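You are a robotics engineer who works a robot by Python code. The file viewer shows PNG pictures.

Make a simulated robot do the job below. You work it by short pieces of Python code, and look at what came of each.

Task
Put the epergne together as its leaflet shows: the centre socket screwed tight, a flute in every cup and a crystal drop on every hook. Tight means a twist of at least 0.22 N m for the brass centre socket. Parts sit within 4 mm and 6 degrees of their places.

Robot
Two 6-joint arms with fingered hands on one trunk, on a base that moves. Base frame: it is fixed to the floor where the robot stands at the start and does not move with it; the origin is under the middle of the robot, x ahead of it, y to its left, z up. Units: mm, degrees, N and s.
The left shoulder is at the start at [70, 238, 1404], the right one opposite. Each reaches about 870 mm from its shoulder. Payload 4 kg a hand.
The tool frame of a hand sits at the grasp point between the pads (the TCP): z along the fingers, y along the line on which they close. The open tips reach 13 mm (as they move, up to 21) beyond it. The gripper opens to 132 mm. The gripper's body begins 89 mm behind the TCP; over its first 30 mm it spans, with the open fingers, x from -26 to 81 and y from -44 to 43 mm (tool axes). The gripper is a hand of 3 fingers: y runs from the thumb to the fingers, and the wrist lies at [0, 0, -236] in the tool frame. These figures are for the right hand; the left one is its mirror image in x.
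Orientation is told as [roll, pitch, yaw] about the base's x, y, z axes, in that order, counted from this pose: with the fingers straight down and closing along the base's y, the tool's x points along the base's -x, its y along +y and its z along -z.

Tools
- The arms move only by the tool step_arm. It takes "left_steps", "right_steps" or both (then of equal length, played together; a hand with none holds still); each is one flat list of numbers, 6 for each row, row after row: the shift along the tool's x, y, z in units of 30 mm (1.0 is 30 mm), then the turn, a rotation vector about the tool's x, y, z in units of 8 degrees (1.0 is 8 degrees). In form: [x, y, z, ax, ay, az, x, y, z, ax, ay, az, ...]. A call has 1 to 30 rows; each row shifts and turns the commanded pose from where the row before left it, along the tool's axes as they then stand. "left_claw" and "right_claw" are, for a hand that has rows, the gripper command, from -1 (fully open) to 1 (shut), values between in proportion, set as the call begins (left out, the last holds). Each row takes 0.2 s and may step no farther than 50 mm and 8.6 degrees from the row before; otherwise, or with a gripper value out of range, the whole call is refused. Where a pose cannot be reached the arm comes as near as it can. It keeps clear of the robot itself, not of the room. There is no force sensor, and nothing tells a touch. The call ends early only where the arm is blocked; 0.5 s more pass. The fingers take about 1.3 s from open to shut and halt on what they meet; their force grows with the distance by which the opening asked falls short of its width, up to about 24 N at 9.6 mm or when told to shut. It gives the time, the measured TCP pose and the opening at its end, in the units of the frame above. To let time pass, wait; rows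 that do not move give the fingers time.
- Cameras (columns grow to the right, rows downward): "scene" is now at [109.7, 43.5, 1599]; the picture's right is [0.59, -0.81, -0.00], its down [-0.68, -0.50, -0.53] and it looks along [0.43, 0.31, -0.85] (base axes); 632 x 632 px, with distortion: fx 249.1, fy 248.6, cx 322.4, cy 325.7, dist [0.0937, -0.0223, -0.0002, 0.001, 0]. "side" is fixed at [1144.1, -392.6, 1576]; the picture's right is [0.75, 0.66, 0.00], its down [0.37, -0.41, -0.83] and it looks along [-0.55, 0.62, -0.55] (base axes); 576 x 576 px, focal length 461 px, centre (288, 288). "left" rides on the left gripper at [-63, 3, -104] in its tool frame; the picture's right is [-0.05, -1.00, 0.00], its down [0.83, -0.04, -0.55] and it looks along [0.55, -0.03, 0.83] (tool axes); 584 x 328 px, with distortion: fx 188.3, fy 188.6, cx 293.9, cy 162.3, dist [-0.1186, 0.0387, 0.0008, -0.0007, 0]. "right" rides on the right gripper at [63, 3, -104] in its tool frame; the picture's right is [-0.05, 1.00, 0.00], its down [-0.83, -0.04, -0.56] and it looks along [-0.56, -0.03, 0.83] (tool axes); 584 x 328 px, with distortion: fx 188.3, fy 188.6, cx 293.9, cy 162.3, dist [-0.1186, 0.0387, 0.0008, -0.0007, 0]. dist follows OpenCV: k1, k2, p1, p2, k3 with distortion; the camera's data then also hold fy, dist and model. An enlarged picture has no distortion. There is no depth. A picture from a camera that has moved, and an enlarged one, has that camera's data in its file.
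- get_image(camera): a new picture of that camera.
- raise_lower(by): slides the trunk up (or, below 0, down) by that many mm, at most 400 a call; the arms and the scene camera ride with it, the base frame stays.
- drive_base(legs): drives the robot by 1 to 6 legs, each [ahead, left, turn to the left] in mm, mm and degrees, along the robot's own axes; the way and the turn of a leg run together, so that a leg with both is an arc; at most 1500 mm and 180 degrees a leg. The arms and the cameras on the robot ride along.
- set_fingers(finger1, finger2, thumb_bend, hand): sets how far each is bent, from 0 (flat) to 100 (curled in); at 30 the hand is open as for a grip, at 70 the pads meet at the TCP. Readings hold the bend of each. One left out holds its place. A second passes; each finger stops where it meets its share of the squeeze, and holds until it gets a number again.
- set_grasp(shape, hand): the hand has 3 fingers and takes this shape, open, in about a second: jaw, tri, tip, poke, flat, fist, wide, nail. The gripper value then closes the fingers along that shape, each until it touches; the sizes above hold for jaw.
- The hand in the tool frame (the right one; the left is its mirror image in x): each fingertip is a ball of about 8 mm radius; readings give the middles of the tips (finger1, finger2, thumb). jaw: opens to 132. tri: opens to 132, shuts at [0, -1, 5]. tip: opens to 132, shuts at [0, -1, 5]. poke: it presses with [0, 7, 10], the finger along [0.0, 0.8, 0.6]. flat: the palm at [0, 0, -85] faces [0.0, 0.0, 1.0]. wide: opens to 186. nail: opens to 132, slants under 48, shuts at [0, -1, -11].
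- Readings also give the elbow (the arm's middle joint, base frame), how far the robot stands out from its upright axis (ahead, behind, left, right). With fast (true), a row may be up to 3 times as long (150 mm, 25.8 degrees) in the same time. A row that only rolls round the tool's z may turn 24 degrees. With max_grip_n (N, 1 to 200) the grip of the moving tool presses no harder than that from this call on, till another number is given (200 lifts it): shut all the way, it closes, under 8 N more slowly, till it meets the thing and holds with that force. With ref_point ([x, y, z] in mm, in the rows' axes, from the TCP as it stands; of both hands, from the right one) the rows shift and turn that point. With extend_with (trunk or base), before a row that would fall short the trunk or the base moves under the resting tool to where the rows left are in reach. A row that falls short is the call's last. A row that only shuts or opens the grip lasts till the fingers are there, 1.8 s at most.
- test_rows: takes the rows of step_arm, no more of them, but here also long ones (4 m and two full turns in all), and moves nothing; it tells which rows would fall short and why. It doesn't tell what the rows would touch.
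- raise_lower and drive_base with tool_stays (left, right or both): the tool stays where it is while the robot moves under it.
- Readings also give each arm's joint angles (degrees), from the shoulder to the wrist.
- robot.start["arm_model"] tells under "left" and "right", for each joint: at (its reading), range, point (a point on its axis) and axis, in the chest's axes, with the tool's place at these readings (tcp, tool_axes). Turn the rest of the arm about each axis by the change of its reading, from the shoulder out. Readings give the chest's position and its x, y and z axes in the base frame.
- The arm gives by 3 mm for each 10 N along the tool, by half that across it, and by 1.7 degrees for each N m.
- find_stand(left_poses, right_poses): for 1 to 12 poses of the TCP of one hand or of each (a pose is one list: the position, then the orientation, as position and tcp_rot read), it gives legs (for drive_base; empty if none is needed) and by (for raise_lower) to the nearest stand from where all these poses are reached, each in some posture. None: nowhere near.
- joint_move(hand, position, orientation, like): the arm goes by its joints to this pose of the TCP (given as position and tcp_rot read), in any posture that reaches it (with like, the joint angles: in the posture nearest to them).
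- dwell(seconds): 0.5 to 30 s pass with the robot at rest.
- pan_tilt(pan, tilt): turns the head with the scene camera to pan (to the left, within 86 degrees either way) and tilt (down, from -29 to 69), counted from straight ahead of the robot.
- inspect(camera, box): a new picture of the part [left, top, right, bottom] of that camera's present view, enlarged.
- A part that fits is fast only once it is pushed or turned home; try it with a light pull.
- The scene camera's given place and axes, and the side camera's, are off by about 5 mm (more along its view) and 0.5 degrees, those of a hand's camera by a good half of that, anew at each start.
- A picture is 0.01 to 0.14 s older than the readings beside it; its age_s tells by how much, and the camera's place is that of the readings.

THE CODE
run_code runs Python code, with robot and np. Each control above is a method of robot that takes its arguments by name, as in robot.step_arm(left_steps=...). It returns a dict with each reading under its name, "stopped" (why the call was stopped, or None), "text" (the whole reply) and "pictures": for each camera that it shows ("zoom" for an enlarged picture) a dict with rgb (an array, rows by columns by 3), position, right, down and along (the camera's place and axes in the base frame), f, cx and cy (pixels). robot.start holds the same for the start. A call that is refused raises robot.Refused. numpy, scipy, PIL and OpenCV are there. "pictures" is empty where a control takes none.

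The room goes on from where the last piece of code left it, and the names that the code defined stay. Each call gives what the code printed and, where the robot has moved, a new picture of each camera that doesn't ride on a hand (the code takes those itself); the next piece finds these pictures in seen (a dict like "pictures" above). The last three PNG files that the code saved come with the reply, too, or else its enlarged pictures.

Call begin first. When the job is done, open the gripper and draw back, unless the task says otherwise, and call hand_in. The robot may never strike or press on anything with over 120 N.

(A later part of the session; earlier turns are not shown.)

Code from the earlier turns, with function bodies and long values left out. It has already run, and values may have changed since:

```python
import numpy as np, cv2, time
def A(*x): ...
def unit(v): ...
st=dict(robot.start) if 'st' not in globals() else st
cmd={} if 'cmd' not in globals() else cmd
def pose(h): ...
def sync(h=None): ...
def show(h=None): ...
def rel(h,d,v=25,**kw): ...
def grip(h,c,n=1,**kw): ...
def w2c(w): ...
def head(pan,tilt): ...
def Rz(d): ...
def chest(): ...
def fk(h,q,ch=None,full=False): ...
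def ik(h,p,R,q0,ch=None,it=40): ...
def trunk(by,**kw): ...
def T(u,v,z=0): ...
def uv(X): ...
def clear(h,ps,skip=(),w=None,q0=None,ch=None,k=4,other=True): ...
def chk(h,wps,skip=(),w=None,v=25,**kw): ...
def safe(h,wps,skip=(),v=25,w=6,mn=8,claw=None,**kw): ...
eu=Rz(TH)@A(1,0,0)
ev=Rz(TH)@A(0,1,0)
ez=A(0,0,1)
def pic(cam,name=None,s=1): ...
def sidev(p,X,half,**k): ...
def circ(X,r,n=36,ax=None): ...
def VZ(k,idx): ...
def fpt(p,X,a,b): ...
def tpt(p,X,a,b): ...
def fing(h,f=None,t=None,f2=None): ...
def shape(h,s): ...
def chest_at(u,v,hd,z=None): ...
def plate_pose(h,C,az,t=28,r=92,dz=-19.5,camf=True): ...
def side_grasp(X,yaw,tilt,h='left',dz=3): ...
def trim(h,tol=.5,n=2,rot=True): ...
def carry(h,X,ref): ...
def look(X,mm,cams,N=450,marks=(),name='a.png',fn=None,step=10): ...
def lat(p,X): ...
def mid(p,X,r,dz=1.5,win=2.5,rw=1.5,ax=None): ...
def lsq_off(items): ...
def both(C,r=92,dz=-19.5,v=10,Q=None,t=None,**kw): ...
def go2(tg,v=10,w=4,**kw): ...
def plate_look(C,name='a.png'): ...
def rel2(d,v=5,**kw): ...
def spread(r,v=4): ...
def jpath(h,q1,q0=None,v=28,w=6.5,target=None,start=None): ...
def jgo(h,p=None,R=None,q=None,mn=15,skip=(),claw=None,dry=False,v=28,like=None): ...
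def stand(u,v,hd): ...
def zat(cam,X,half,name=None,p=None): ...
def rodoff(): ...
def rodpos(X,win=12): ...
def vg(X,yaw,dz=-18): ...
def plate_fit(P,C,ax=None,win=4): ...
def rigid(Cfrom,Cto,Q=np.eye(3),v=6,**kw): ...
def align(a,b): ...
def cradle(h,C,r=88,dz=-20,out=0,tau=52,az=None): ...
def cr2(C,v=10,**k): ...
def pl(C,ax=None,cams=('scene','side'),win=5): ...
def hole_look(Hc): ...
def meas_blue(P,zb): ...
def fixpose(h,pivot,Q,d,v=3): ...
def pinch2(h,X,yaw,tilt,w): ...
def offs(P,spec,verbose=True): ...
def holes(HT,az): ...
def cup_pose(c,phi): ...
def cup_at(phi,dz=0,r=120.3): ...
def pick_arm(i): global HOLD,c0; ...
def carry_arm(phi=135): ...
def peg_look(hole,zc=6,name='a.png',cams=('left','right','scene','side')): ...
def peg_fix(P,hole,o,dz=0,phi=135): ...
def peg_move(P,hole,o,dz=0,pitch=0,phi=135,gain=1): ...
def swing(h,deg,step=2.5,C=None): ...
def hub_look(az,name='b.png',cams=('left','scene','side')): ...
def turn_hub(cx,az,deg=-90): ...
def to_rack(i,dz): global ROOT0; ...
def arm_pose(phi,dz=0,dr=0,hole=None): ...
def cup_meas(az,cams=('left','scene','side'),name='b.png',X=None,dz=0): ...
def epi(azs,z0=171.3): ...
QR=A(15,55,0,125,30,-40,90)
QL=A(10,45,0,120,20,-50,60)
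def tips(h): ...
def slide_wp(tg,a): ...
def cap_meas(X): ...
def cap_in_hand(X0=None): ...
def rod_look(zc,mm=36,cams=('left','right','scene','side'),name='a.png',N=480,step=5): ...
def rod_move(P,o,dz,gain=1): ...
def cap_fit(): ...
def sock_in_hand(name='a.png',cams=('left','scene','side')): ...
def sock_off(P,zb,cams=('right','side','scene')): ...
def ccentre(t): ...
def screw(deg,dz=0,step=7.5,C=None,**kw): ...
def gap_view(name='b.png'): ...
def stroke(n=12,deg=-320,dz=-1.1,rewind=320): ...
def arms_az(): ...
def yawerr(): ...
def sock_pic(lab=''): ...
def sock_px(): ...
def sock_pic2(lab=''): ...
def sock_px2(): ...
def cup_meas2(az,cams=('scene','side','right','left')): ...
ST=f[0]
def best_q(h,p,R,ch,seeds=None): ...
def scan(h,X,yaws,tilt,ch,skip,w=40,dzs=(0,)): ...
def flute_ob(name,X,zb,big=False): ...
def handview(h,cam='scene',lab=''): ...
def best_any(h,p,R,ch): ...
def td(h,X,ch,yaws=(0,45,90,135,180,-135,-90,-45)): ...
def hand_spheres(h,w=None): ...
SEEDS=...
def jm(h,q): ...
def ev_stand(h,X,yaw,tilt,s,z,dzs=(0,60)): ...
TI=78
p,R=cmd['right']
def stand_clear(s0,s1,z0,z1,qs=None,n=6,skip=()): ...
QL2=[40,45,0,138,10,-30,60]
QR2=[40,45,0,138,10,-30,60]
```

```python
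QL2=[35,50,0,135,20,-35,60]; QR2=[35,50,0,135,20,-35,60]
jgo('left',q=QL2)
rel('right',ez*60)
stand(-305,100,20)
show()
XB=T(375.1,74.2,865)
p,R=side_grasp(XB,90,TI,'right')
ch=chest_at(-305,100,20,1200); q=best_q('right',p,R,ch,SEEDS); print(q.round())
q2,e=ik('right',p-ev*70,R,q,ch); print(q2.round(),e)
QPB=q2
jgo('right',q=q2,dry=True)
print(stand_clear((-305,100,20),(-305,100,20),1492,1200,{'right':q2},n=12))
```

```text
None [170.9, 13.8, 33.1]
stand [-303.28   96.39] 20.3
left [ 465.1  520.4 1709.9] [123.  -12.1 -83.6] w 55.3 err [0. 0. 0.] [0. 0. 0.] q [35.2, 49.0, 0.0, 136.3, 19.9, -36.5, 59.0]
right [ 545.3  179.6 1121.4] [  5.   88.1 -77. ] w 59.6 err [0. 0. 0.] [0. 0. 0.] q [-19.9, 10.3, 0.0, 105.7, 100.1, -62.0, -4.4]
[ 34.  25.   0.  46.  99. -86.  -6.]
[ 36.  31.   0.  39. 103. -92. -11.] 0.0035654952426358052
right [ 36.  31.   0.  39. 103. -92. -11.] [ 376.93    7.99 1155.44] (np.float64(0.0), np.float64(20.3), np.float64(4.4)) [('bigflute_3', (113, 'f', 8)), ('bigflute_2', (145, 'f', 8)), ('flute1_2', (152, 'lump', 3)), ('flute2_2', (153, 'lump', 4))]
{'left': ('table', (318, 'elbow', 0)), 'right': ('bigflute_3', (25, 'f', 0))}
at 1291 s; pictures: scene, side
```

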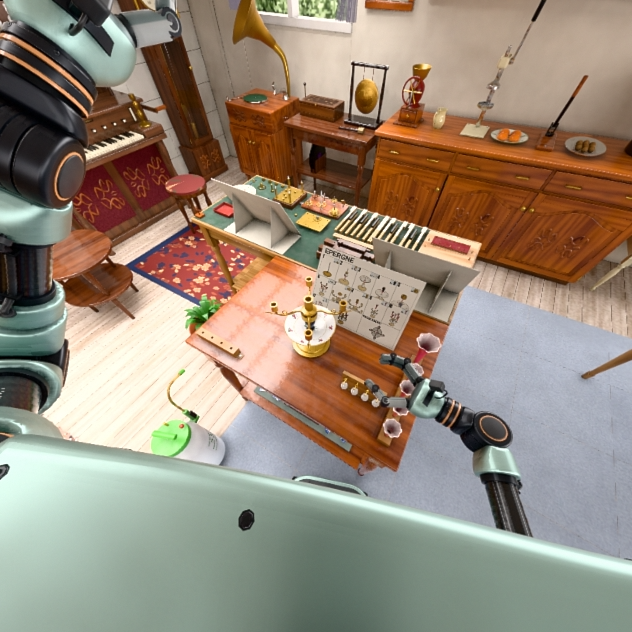

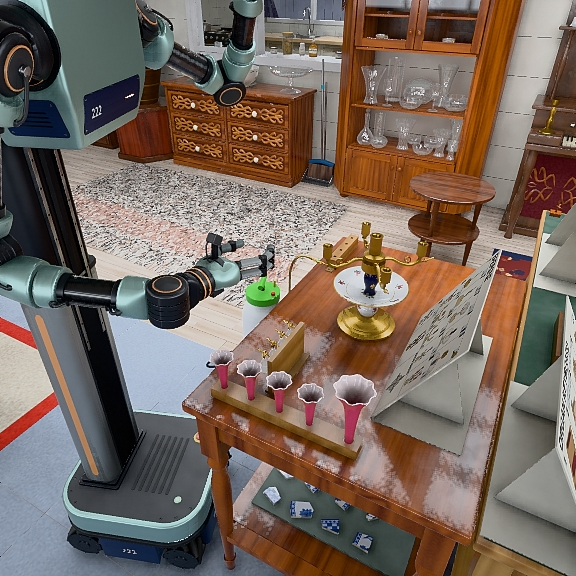

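```python
q2,e=ik('right',p-ev*85,R,q,ch)
jgo('right',q=q2,claw=w2c(50))
trunk(1200-st['chest position'][2])
head(-15,50)
show('right'); print(uv(pose('right')[0]),st['chest position'])
pic('right','a.png',2)
P=look(T(375.1,74.2,868),95,('right','scene','side'),N=600,name='b.png',fn=sidev)
```

```text
right [857.5  64.4 866.2] [  0.2  78.  -76.4] w 49.3 err [ 0.8 -0.8  0.3] [-0.2  -0.03 -0.  ] q [35.8, 32.6, 0.0, 37.7, 103.6, -93.4, -11.7]
[377.47  -6.39 866.2 ] [170.5, 17.9, 1201.0]
at 1301 s; pictures: scene, side, a.png, b.png
```

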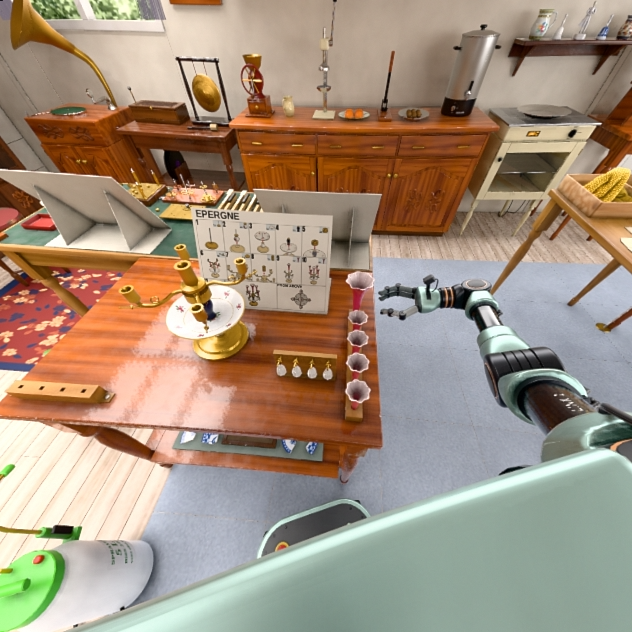

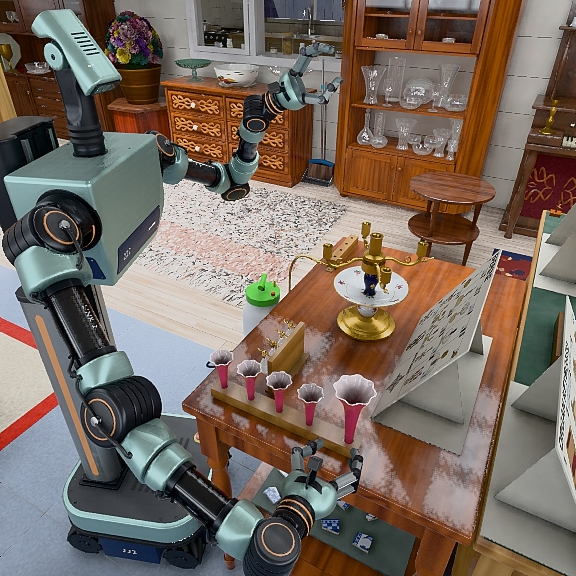

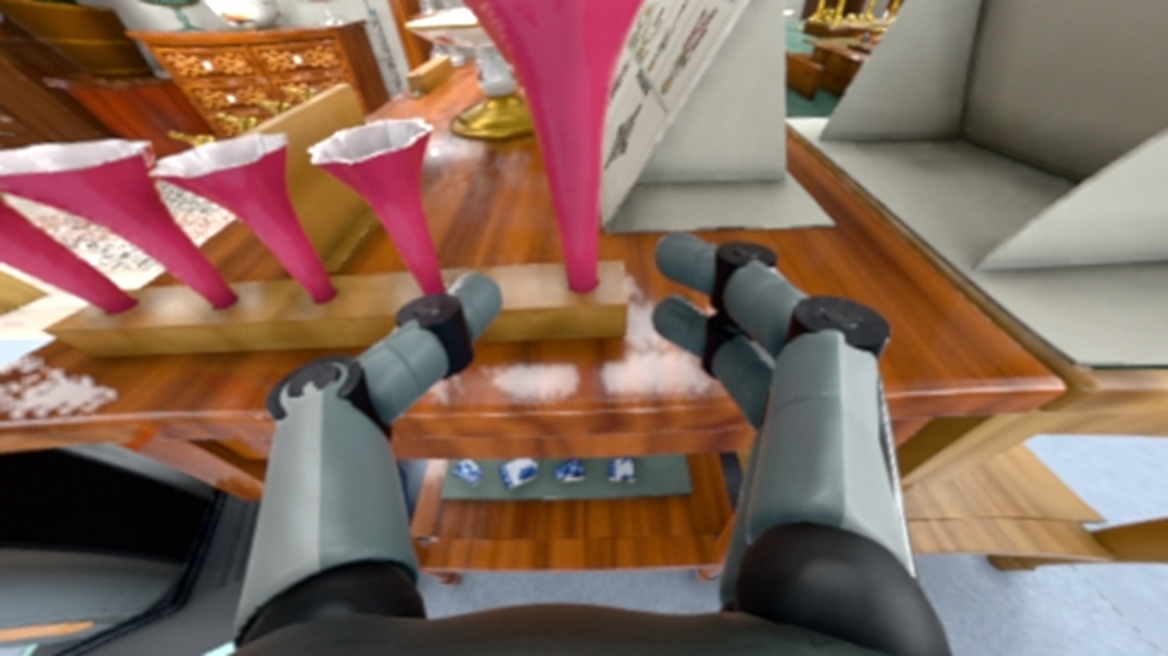

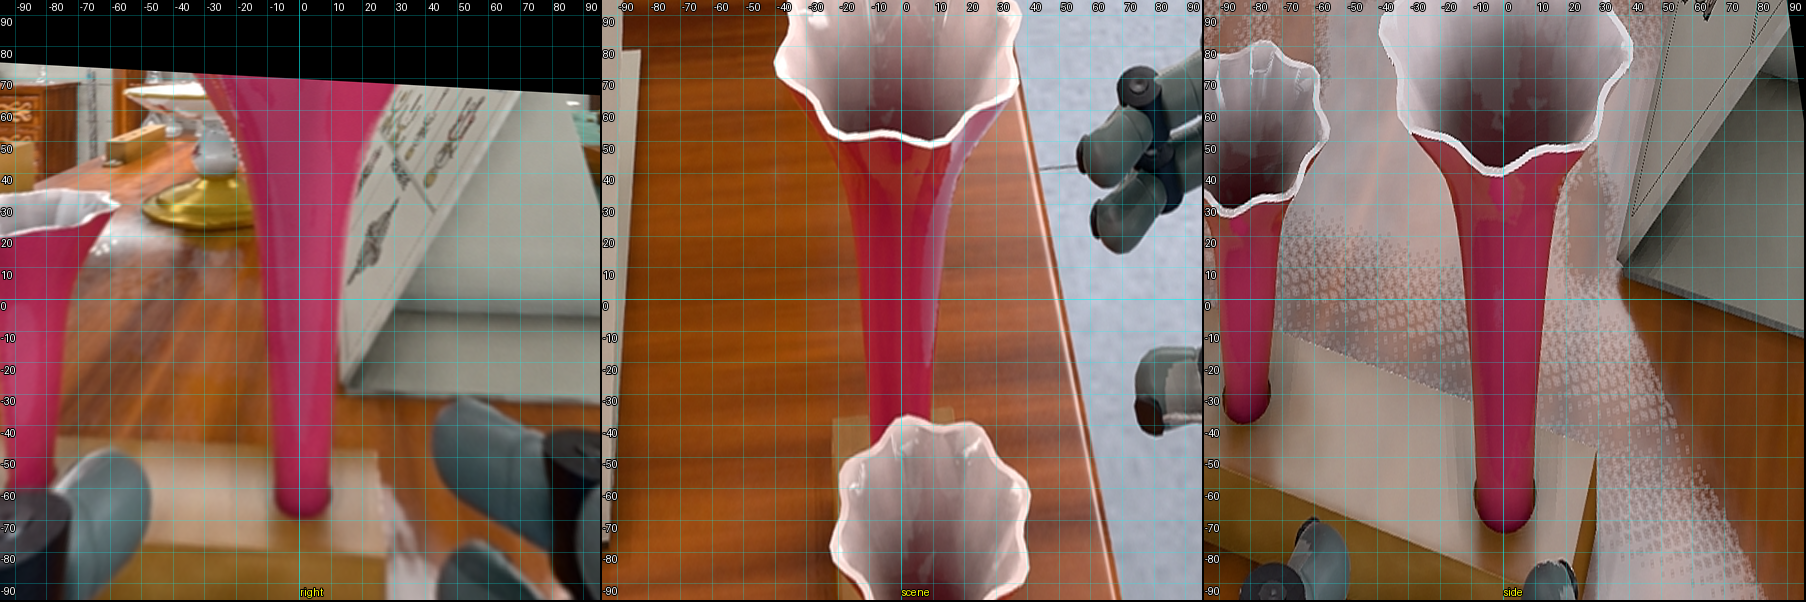

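```python
XB=T(375.6,74.4,862)
p,R=side_grasp(XB,90,TI,'right',dz=4)
chk('right',[(p-ev*60,R),(p,R)],skip=('bigflute',))
print(clear('right',[(p,R)],k=6))
safe('right',[(p-ev*60,R),(p,R)],skip=('bigflute',),v=12,claw=w2c(46)); trim('right'); show('right')
P=look(XB,60,('right','scene','side'),N=600,name='b.png',marks=list(tips('right')))
print([uv(t).round(1) for t in tips('right')])
```

```text
right q [ 34.  26.   0.  47. 100. -86.  -6.] err 0.1 margin 24.2 jump 3.2 [('flute3_2', (18, 'th', 4)), ('flute3_1', (29, 'th', 4)), ('flute3_0', (34, 'th', 4)), ('fluterack', (37, 'f', 4))]
[('bigflute_1', (9, 'th', 0)), ('bigflute_0', (12, 'f', 0)), ('flute3_2', (18, 'th', 0)), ('bigflute_2', (20, 'f', 0)), ('flute3_1', (29, 'th', 0)), ('bigflute_3', (32, 'cam', 0))]
right [839.2 138.3 862.5] [ -0.3  77.8 -77.9] w 45.9 err [ 0.55 -0.65 -0.33] [-0.21  0.02 -0.41] q [32.8, 26.1, 0.0, 47.9, 100.0, -85.4, -5.2]
[array([407.7,  77.7, 872.5]), array([406.8,  73.1, 849.7]), array([342.9,  73.4, 861.7])]
at 1304 s; pictures: scene, side, b.png
```

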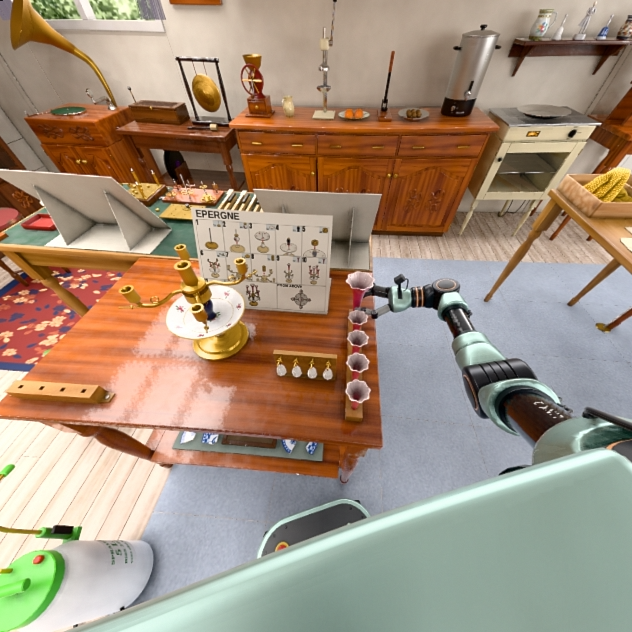

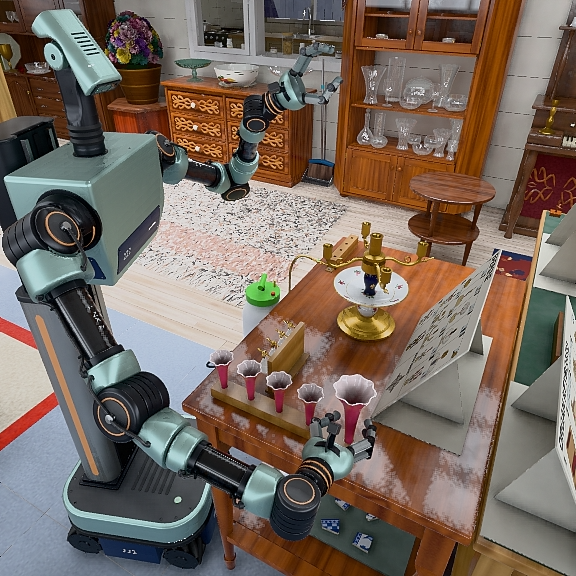

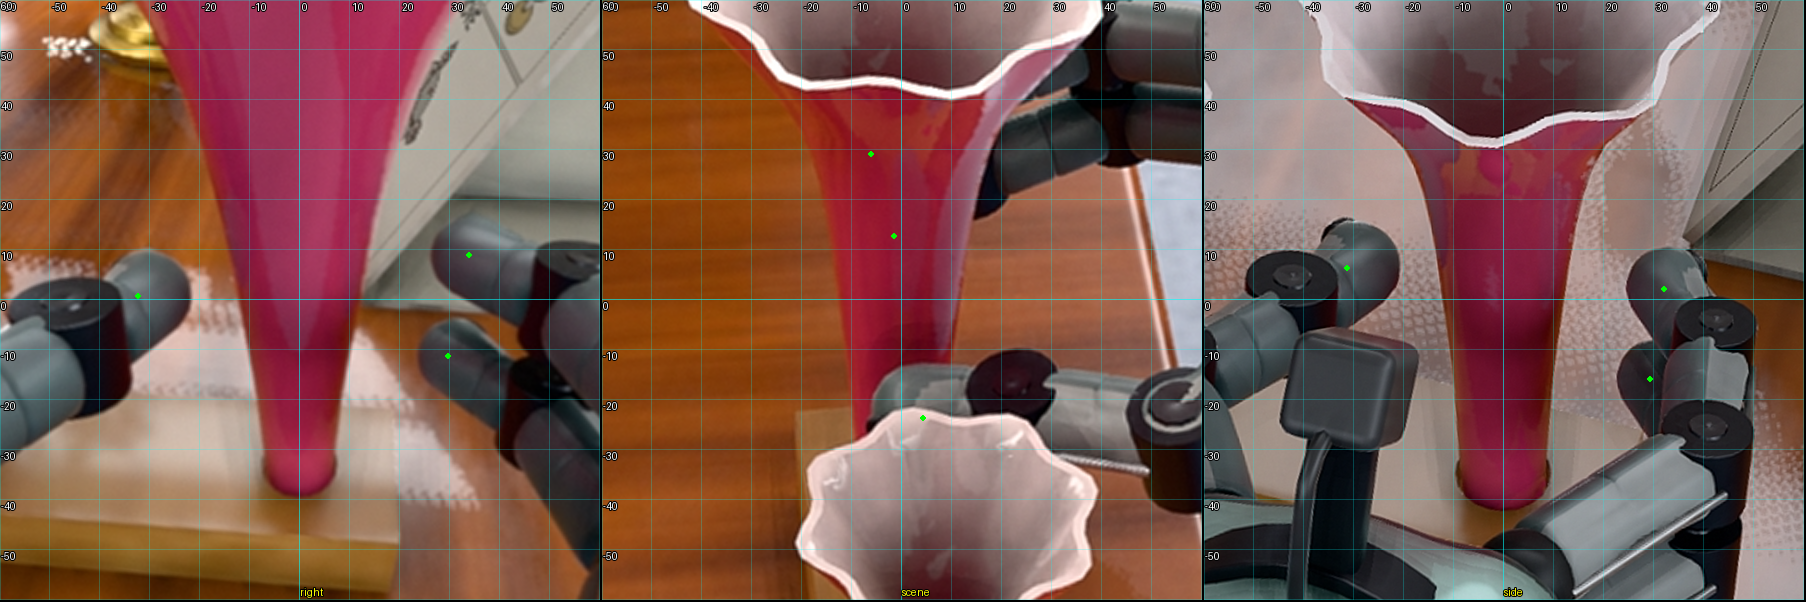

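```python
rel('right',-eu*1.7,v=3)
grip('right',w2c(32),2,max_grip_n=7)
grip('right',1,6,max_grip_n=7); print(st['right_width'],st['right_fingertips'])
grip('right',1,3,max_grip_n=14); print(st['right_width'],st['right_fingertips']); show('right')
P=look(XB,60,('right','scene','side'),N=600,name='b.png',marks=list(tips('right')))
```

```text
23.0 [[12.3, 21.0, 4.9], [-11.8, 18.3, 4.9], [0.4, -19.6, 3.4]]
23.1 [[12.3, 21.0, 4.9], [-11.7, 16.1, 4.0], [0.4, -19.6, 3.4]]
right [839.7 138.4 862.2] [ -0.5  77.7 -78. ] w 23.1 err [ 2.71 -0.17 -0.63] [-0.32  0.04 -0.31] q [32.5, 26.1, 0.0, 48.3, 100.1, -85.3, -5.0]
at 1309 s; pictures: scene, side, b.png
```

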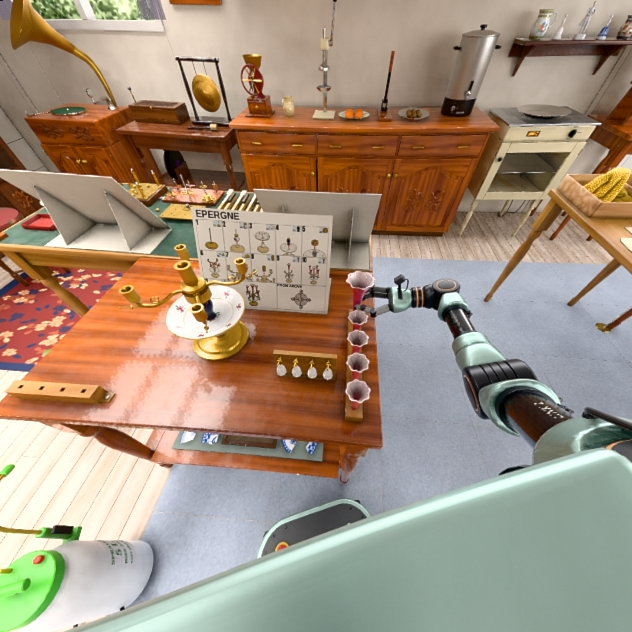

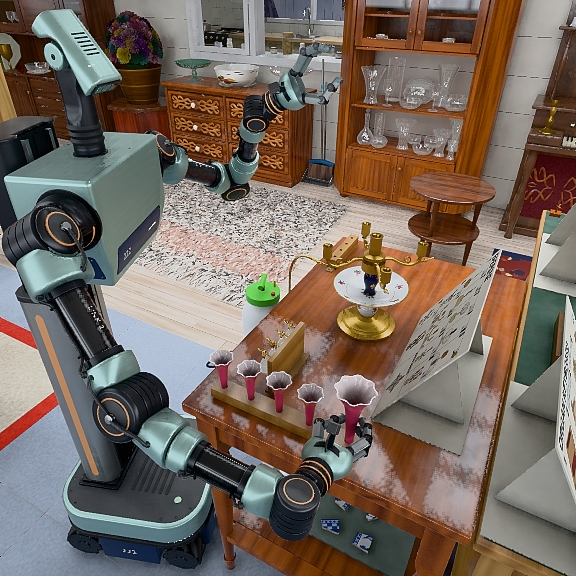

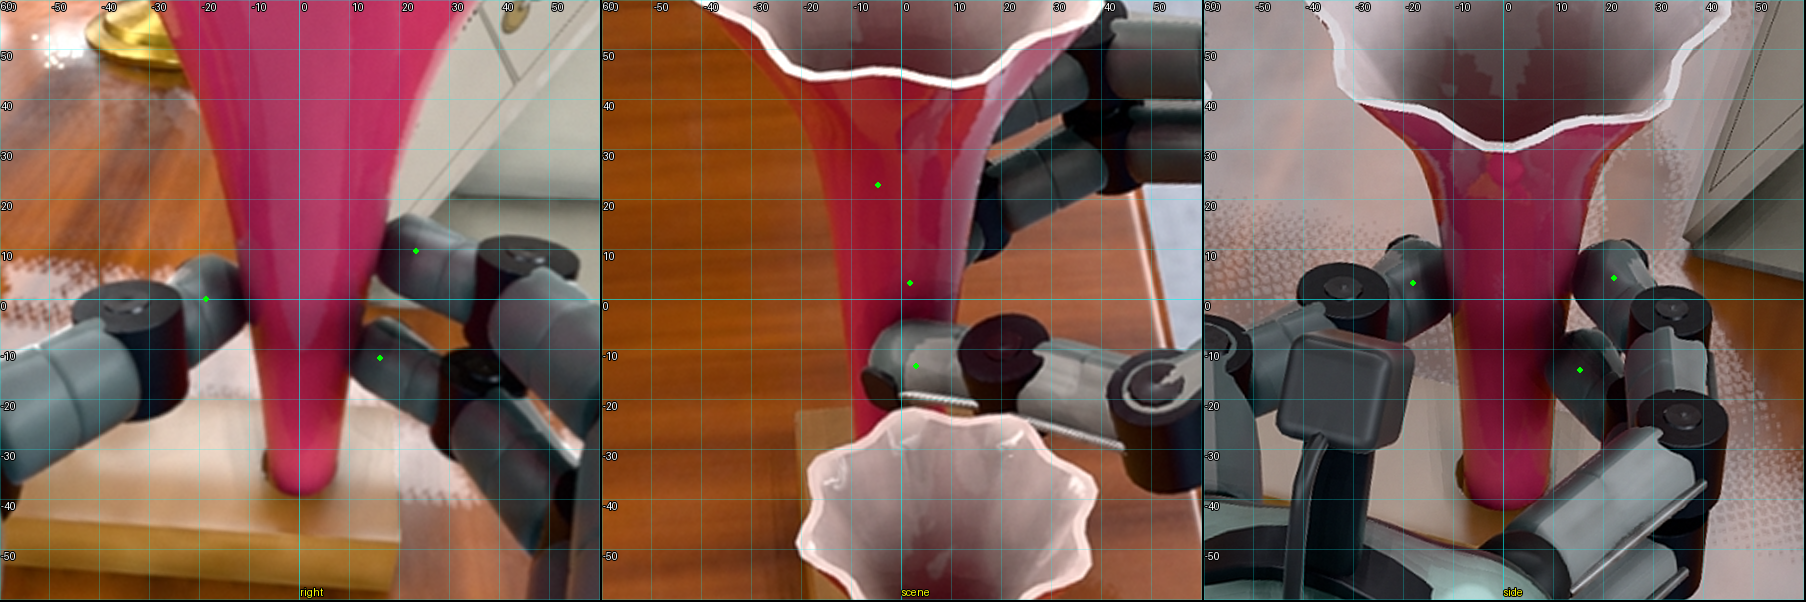

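```python
p0=pose('right')[0]; cmd['right']=(A(p0[0]-1,p0[1],cmd['right'][0][2]),cmd['right'][1])
rel('right',ez*12,v=3); show('right'); print(st['right_fingertips'])
P=look(T(375.6,74.4,830),60,('right','scene','side'),N=600,name='b.png')
```

```text
right [836.  138.7 873.9] [ -0.8  78.1 -77.8] w 22.6 err [-2.7   0.3  -0.93] [0.06 0.18 0.18] q [32.1, 26.7, 0.0, 50.8, 100.7, -85.6, -3.0]
[[12.3, 21.0, 4.9], [-11.9, 16.4, 5.3], [-0.1, -18.1, 3.3]]
at 1310 s; pictures: scene, side, b.png
```

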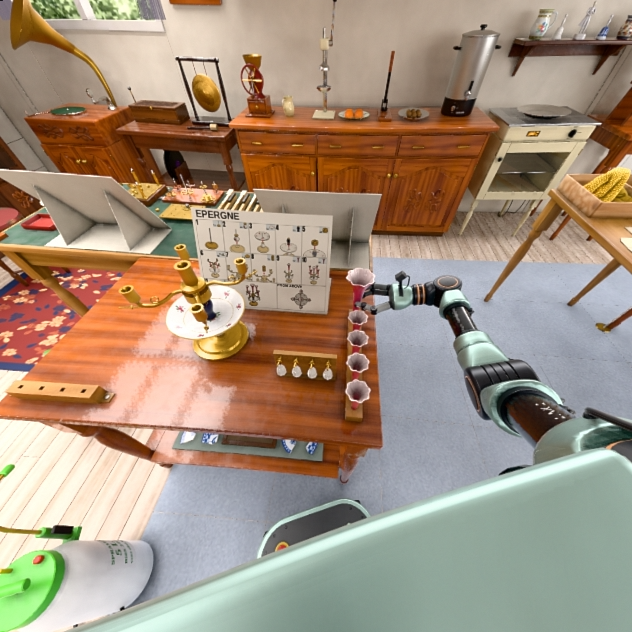

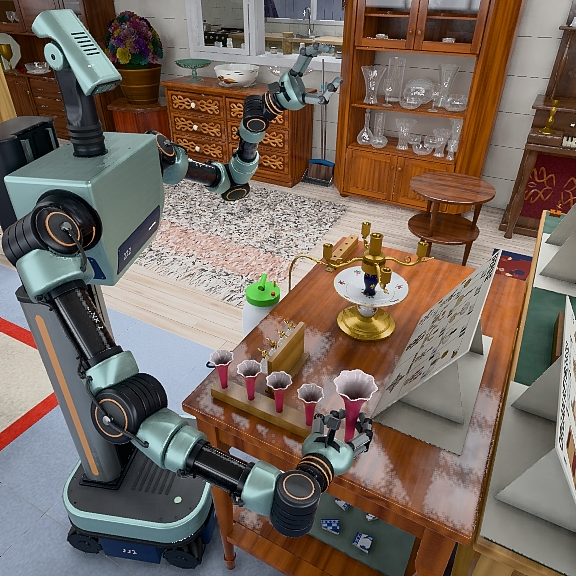

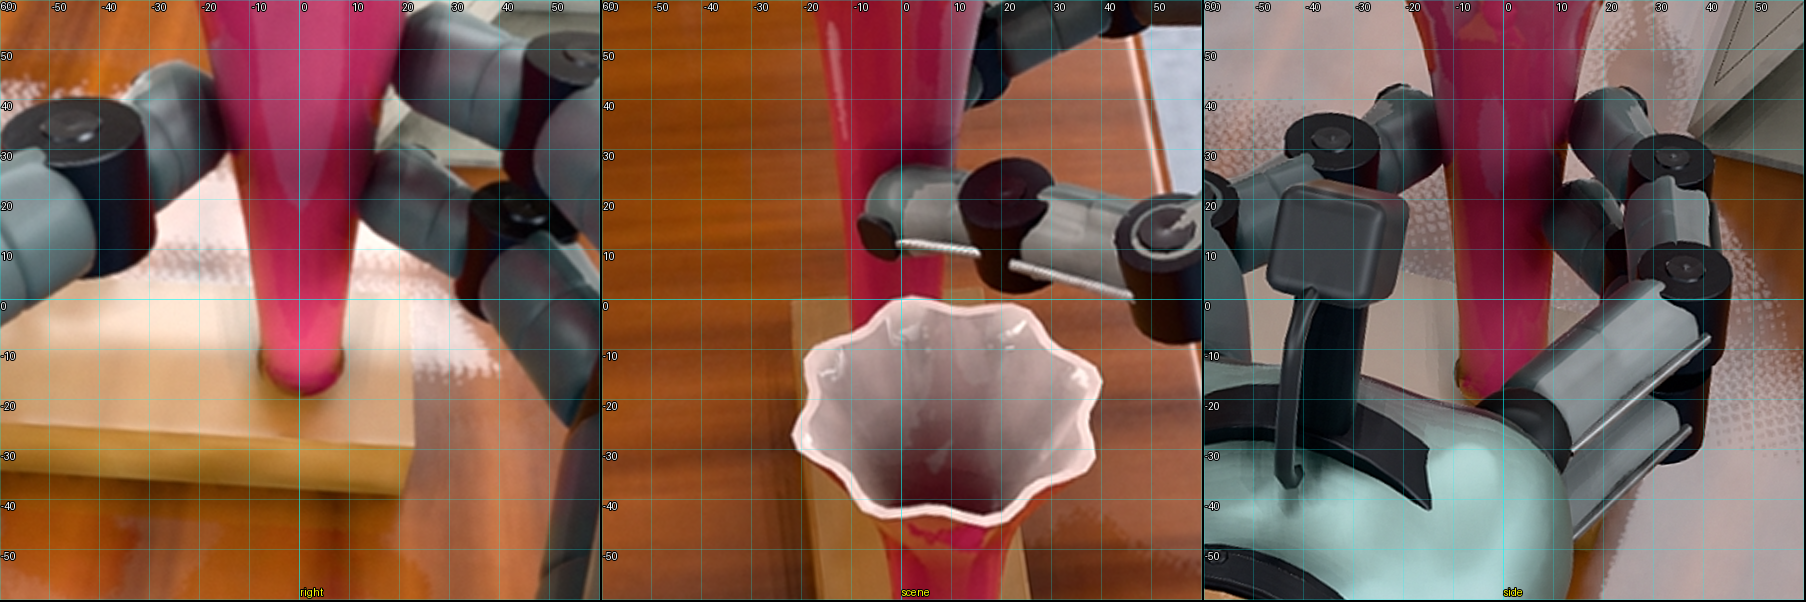

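```python
sync('right')
rel('right',ez*22,v=4); rel('right',ez*110,v=12); show('right'); print(st['right_fingertips'])
p,R=pose('right'); X=p+R[:,2]*4; print(uv(X))
P=look(X,100,('right','scene','side'),N=600,name='b.png',fn=sidev)
```

```text
right [ 835.7  139.1 1006.8] [ -0.7  78.1 -77.7] w 22.7 err [-0.3  0.4  0.9] [ 0.   -0.02  0.  ] q [33.0, 32.8, 0.0, 71.3, 104.1, -84.3, 18.6]
[[11.8, 20.1, 4.8], [-12.1, 16.5, 4.6], [0.3, -19.0, 4.5]]
[ 372.74   75.2  1005.98]
at 1314 s; pictures: scene, side, b.png
```

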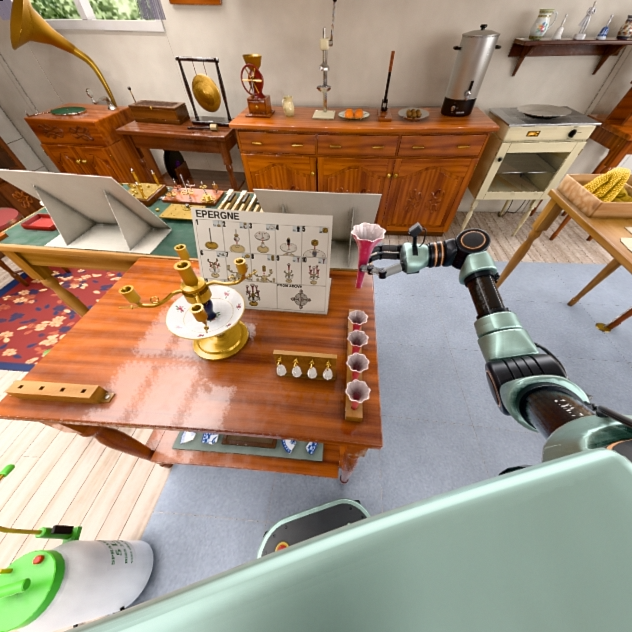

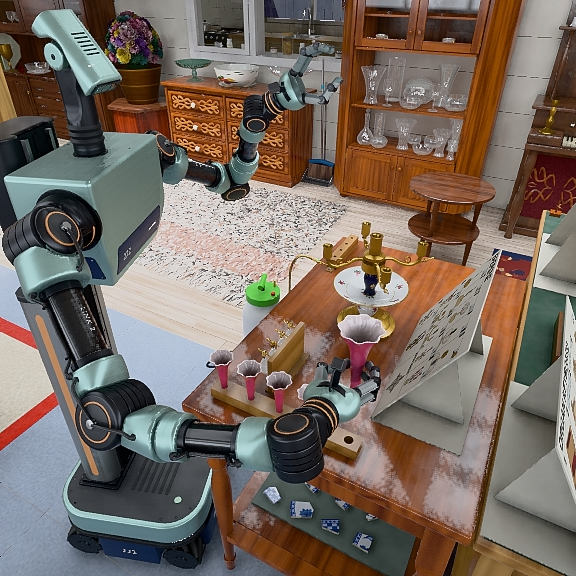

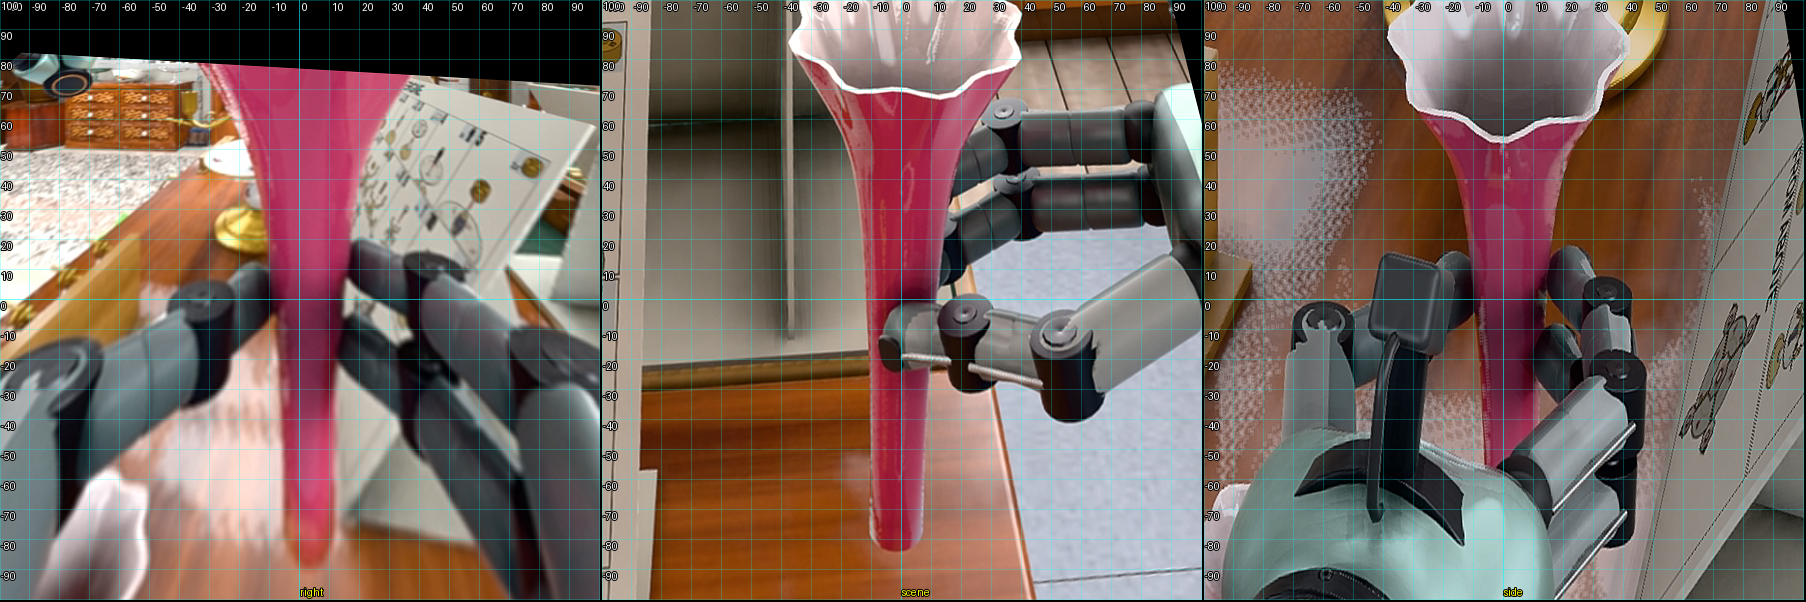

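```python
flute_ob('bigflute',None,0)
for s in [(-305,300,20),(-305,350,20),(-305,390,20),(-320,330,30)]:
    for z in (1380,1490):
        print(s,z,[(y,ev_stand('right',T(260.2,483,1098),y,TI,s,z)) for y in (70,85)])
```

```text
(-305, 300, 20) 1380 [(70, (0, array([  7.,  -8.,   0., 103.,  54., -60.,  31.]))), (85, (8, array([ 16.,  -1.,   0.,  92.,  69., -71.,  24.])))]
(-305, 300, 20) 1490 [(70, (3, array([  5.,  -6.,   0.,  85.,  68., -51.,  10.]))), (85, (9, array([ 15.,  -1.,   0.,  73.,  77., -65.,   3.])))]
(-305, 350, 20) 1380 [(70, (11, array([  4.,   2.,   0., 107.,  62., -59.,  34.]))), (85, (17, array([ 13.,   7.,   0.,  95.,  77., -70.,  25.])))]
(-305, 350, 20) 1490 [(70, (11, array([  2.,   1.,   0.,  89.,  75., -51.,  11.]))), (85, (15, array([ 12.,   6.,   0.,  77.,  83., -67.,   4.])))]
(-305, 390, 20) 1380 [(70, (20, array([  2.,  11.,   0., 109.,  70., -56.,  35.]))), (85, (24, array([ 11.,  15.,   0.,  97.,  84., -69.,  24.])))]
(-305, 390, 20) 1490 [(70, (17, array([ -0.,   8.,   0.,  91.,  81., -51.,  11.]))), (85, (21, array([ 10.,  11.,   0.,  79.,  89., -67.,   3.])))]
(-320, 330, 30) 1380 [(70, (26, array([ -1.,  17.,   0., 111.,  68., -45.,  42.]))), (85, (31, array([  7.,  22.,   0., 100.,  87., -58.,  28.])))]
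(-320, 330, 30) 1490 [(70, (21, array([ -3.,  12.,   0.,  93.,  83., -41.,  15.]))), (85, (26, array([  6.,  16.,   0.,  81.,  93., -58.,   5.])))]
at 1314 s; pictures: none, as the robot has not moved
```

```python
def held(h): 
    p,R=pose(h); return p+R[:,2]*4
def yaw_to(h,yaw,X):
    """pose with the grip point at X and the hand turned about the vertical to this yaw"""
    p,R=cmd[h]; y0=np.degrees(np.arctan2(R[:,2]@ev,R[:,2]@eu)); Q=Rz(yaw-y0)@R
    return np.array(X)-Q[:,2]*4,Q
trunk(1410-st['chest position'][2])
z=held('right')[2]; print(z)
tg=yaw_to('right',80,T(262,194,z))
chk('right',[tg]); safe('right',[tg],v=20)
head(-10,45)
stand(-305,385,20); show('right'); print(uv(held('right')),st['right_fingertips'])
```

```text
1217.0753088819984
right q [ 12.  18.   0. 111.  78. -66.  44.] err 0.0 margin 28.0 jump 7.2 [('leaflet', (221, 'f', 0)), ('E3cup', (245, 'f', 7)), ('flute0_2', (251, 'fore', 7)), ('flute1_2', (260, 'fore', 7))]
None [96.6, 300.1, 33.0]
stand [-312.31  392.03] 20.2
right [ 633.   517.6 1218.1] [ -0.3  78.  -87.5] w 21.8 err [0. 0. 0.] [0. 0. 0.] q [12.5, 18.7, 0.0, 111.5, 78.5, -66.4, 44.0]
[ 259.63  489.14 1217.27] [[12.0, 19.4, 3.8], [-11.5, 16.4, 4.2], [0.3, -19.0, 4.5]]
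at 1324 s; pictures: scene, side
```

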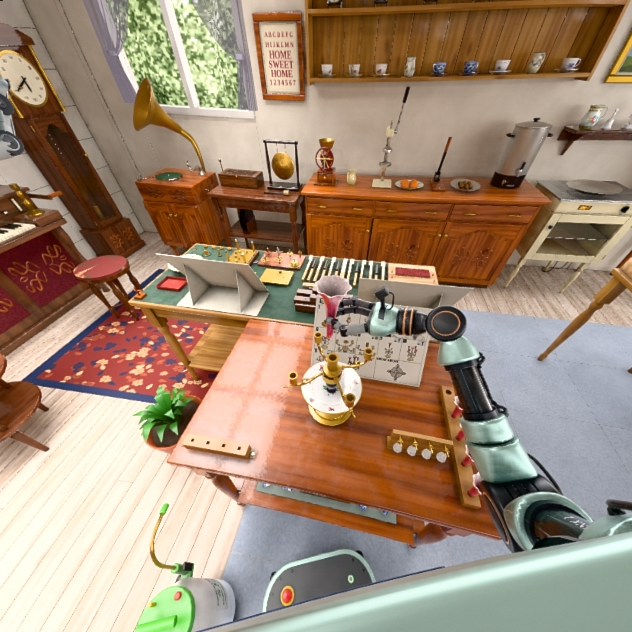

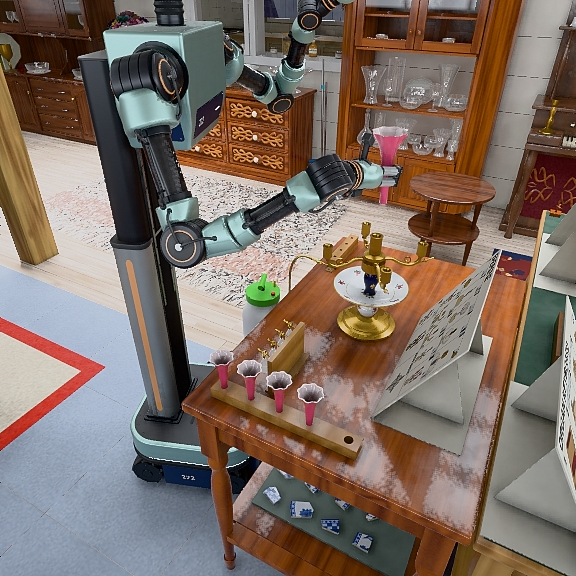

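```python
tg=yaw_to('right',80,T(258.2,483,1143))
safe('right',[tg],v=12); trim('right'); show('right')
X=held('right'); print(uv(X))
P=look(A(ST[0],ST[1],1130),100,('right','scene','side'),N=600,name='a.png',fn=sidev)
P2=look(ST+ez*6,32,('right','scene','side'),N=600,name='b.png',step=5)
```

```text
right [ 632.4  512.6 1143.7] [ -0.5  78.  -87.7] w 21.8 err [-0.57  1.31 -0.13] [-0.    0.04  0.  ] q [6.8, 17.0, 0.0, 104.4, 82.0, -63.1, 30.7]
[ 257.94  484.4  1142.87]
at 1327 s; pictures: scene, side, a.png, b.png
```

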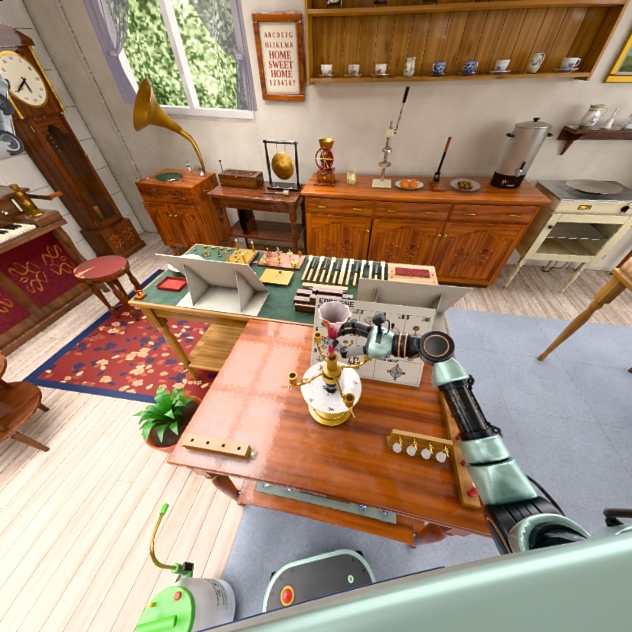

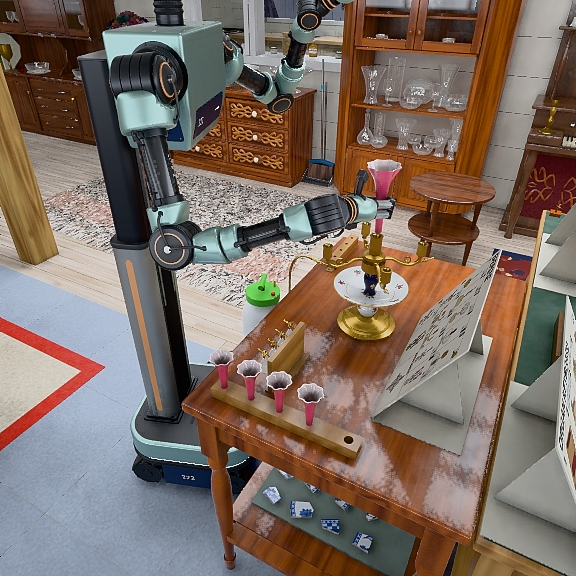

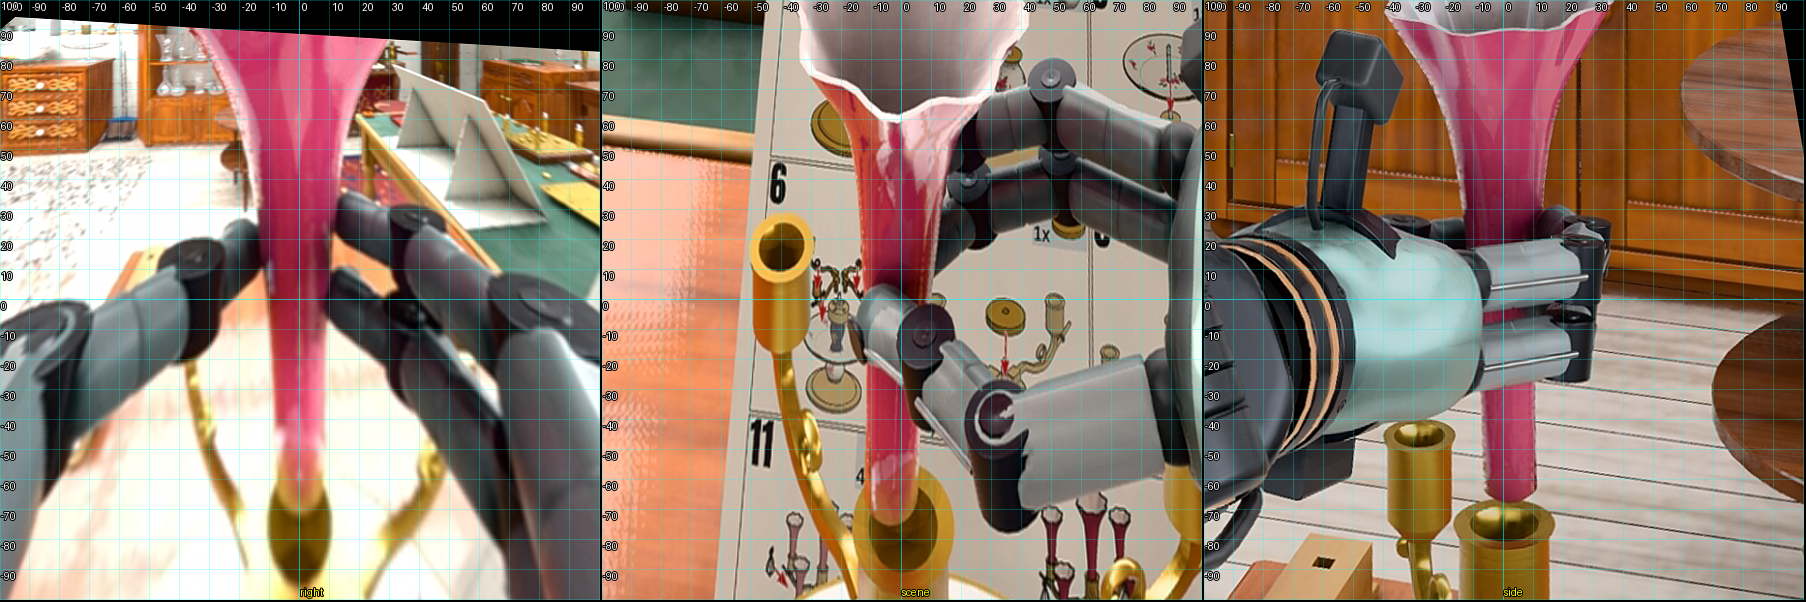

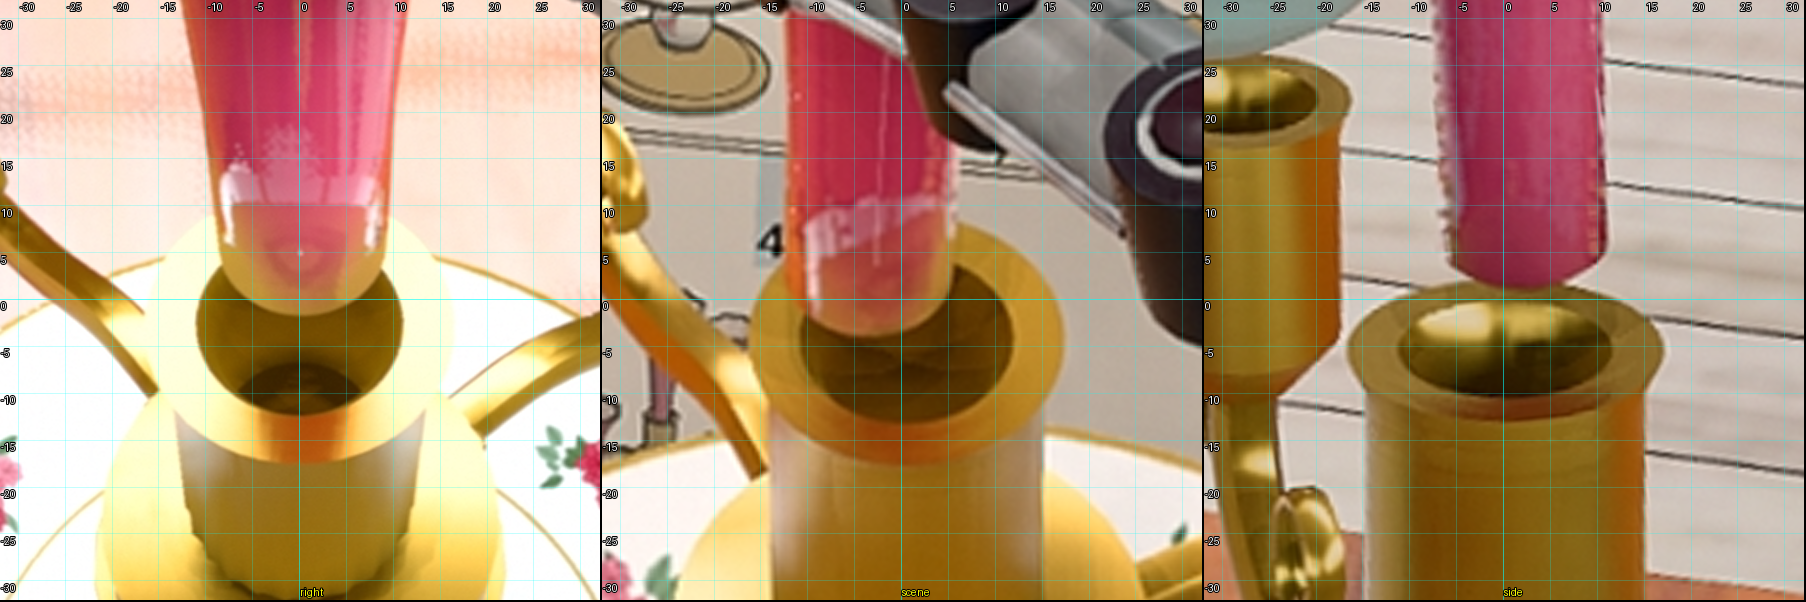

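```python
def flute_fix(h,P,tip,off,slope=None,dz=0,gain=1):
    d,res=lsq_off([(lat(P[c],tip),o) for c,o in off.items()]); Q=np.eye(3)
    if slope:
        s,r2=lsq_off([(lat(P[c],tip),o) for c,o in slope.items()]); a=unit(ez+np.tan(np.radians(1))*s); Q=align(a,ez)
        print('lean',s@eu,s@ev,r2)
    print('off',d@eu,d@ev,res)
    return fixpose(h,tip,Q,-d*gain+ez*dz)
tip=ST+ez*10
flute_fix('right',P2,tip,dict(right=.2,scene=-3.8,side=2.2),dict(right=-1.3,scene=2.3,side=-1.8),dz=-5)
show('right')
P=look(A(ST[0],ST[1],1140),100,('right','scene','side'),N=600,name='a.png',fn=sidev)
P2=look(ST+ez*6,32,('right','scene','side'),N=600,name='b.png',step=5)
```

```text
lean -1.3781293447848222 -2.4099394159993226 [ 0.21 -0.08 -0.2 ]
off 0.8834605422712627 4.028299933139465 [ 0.21 -0.09 -0.21]
right [ 633.4  512.7 1139.5] [ -4.   75.3 -91.1] w 21.8 err [-0.71  1.89  0.53] [-0.06  0.01  0.01] q [7.7, 16.5, 0.0, 104.7, 78.6, -65.3, 33.8]
at 1328 s; pictures: scene, side, a.png, b.png
```

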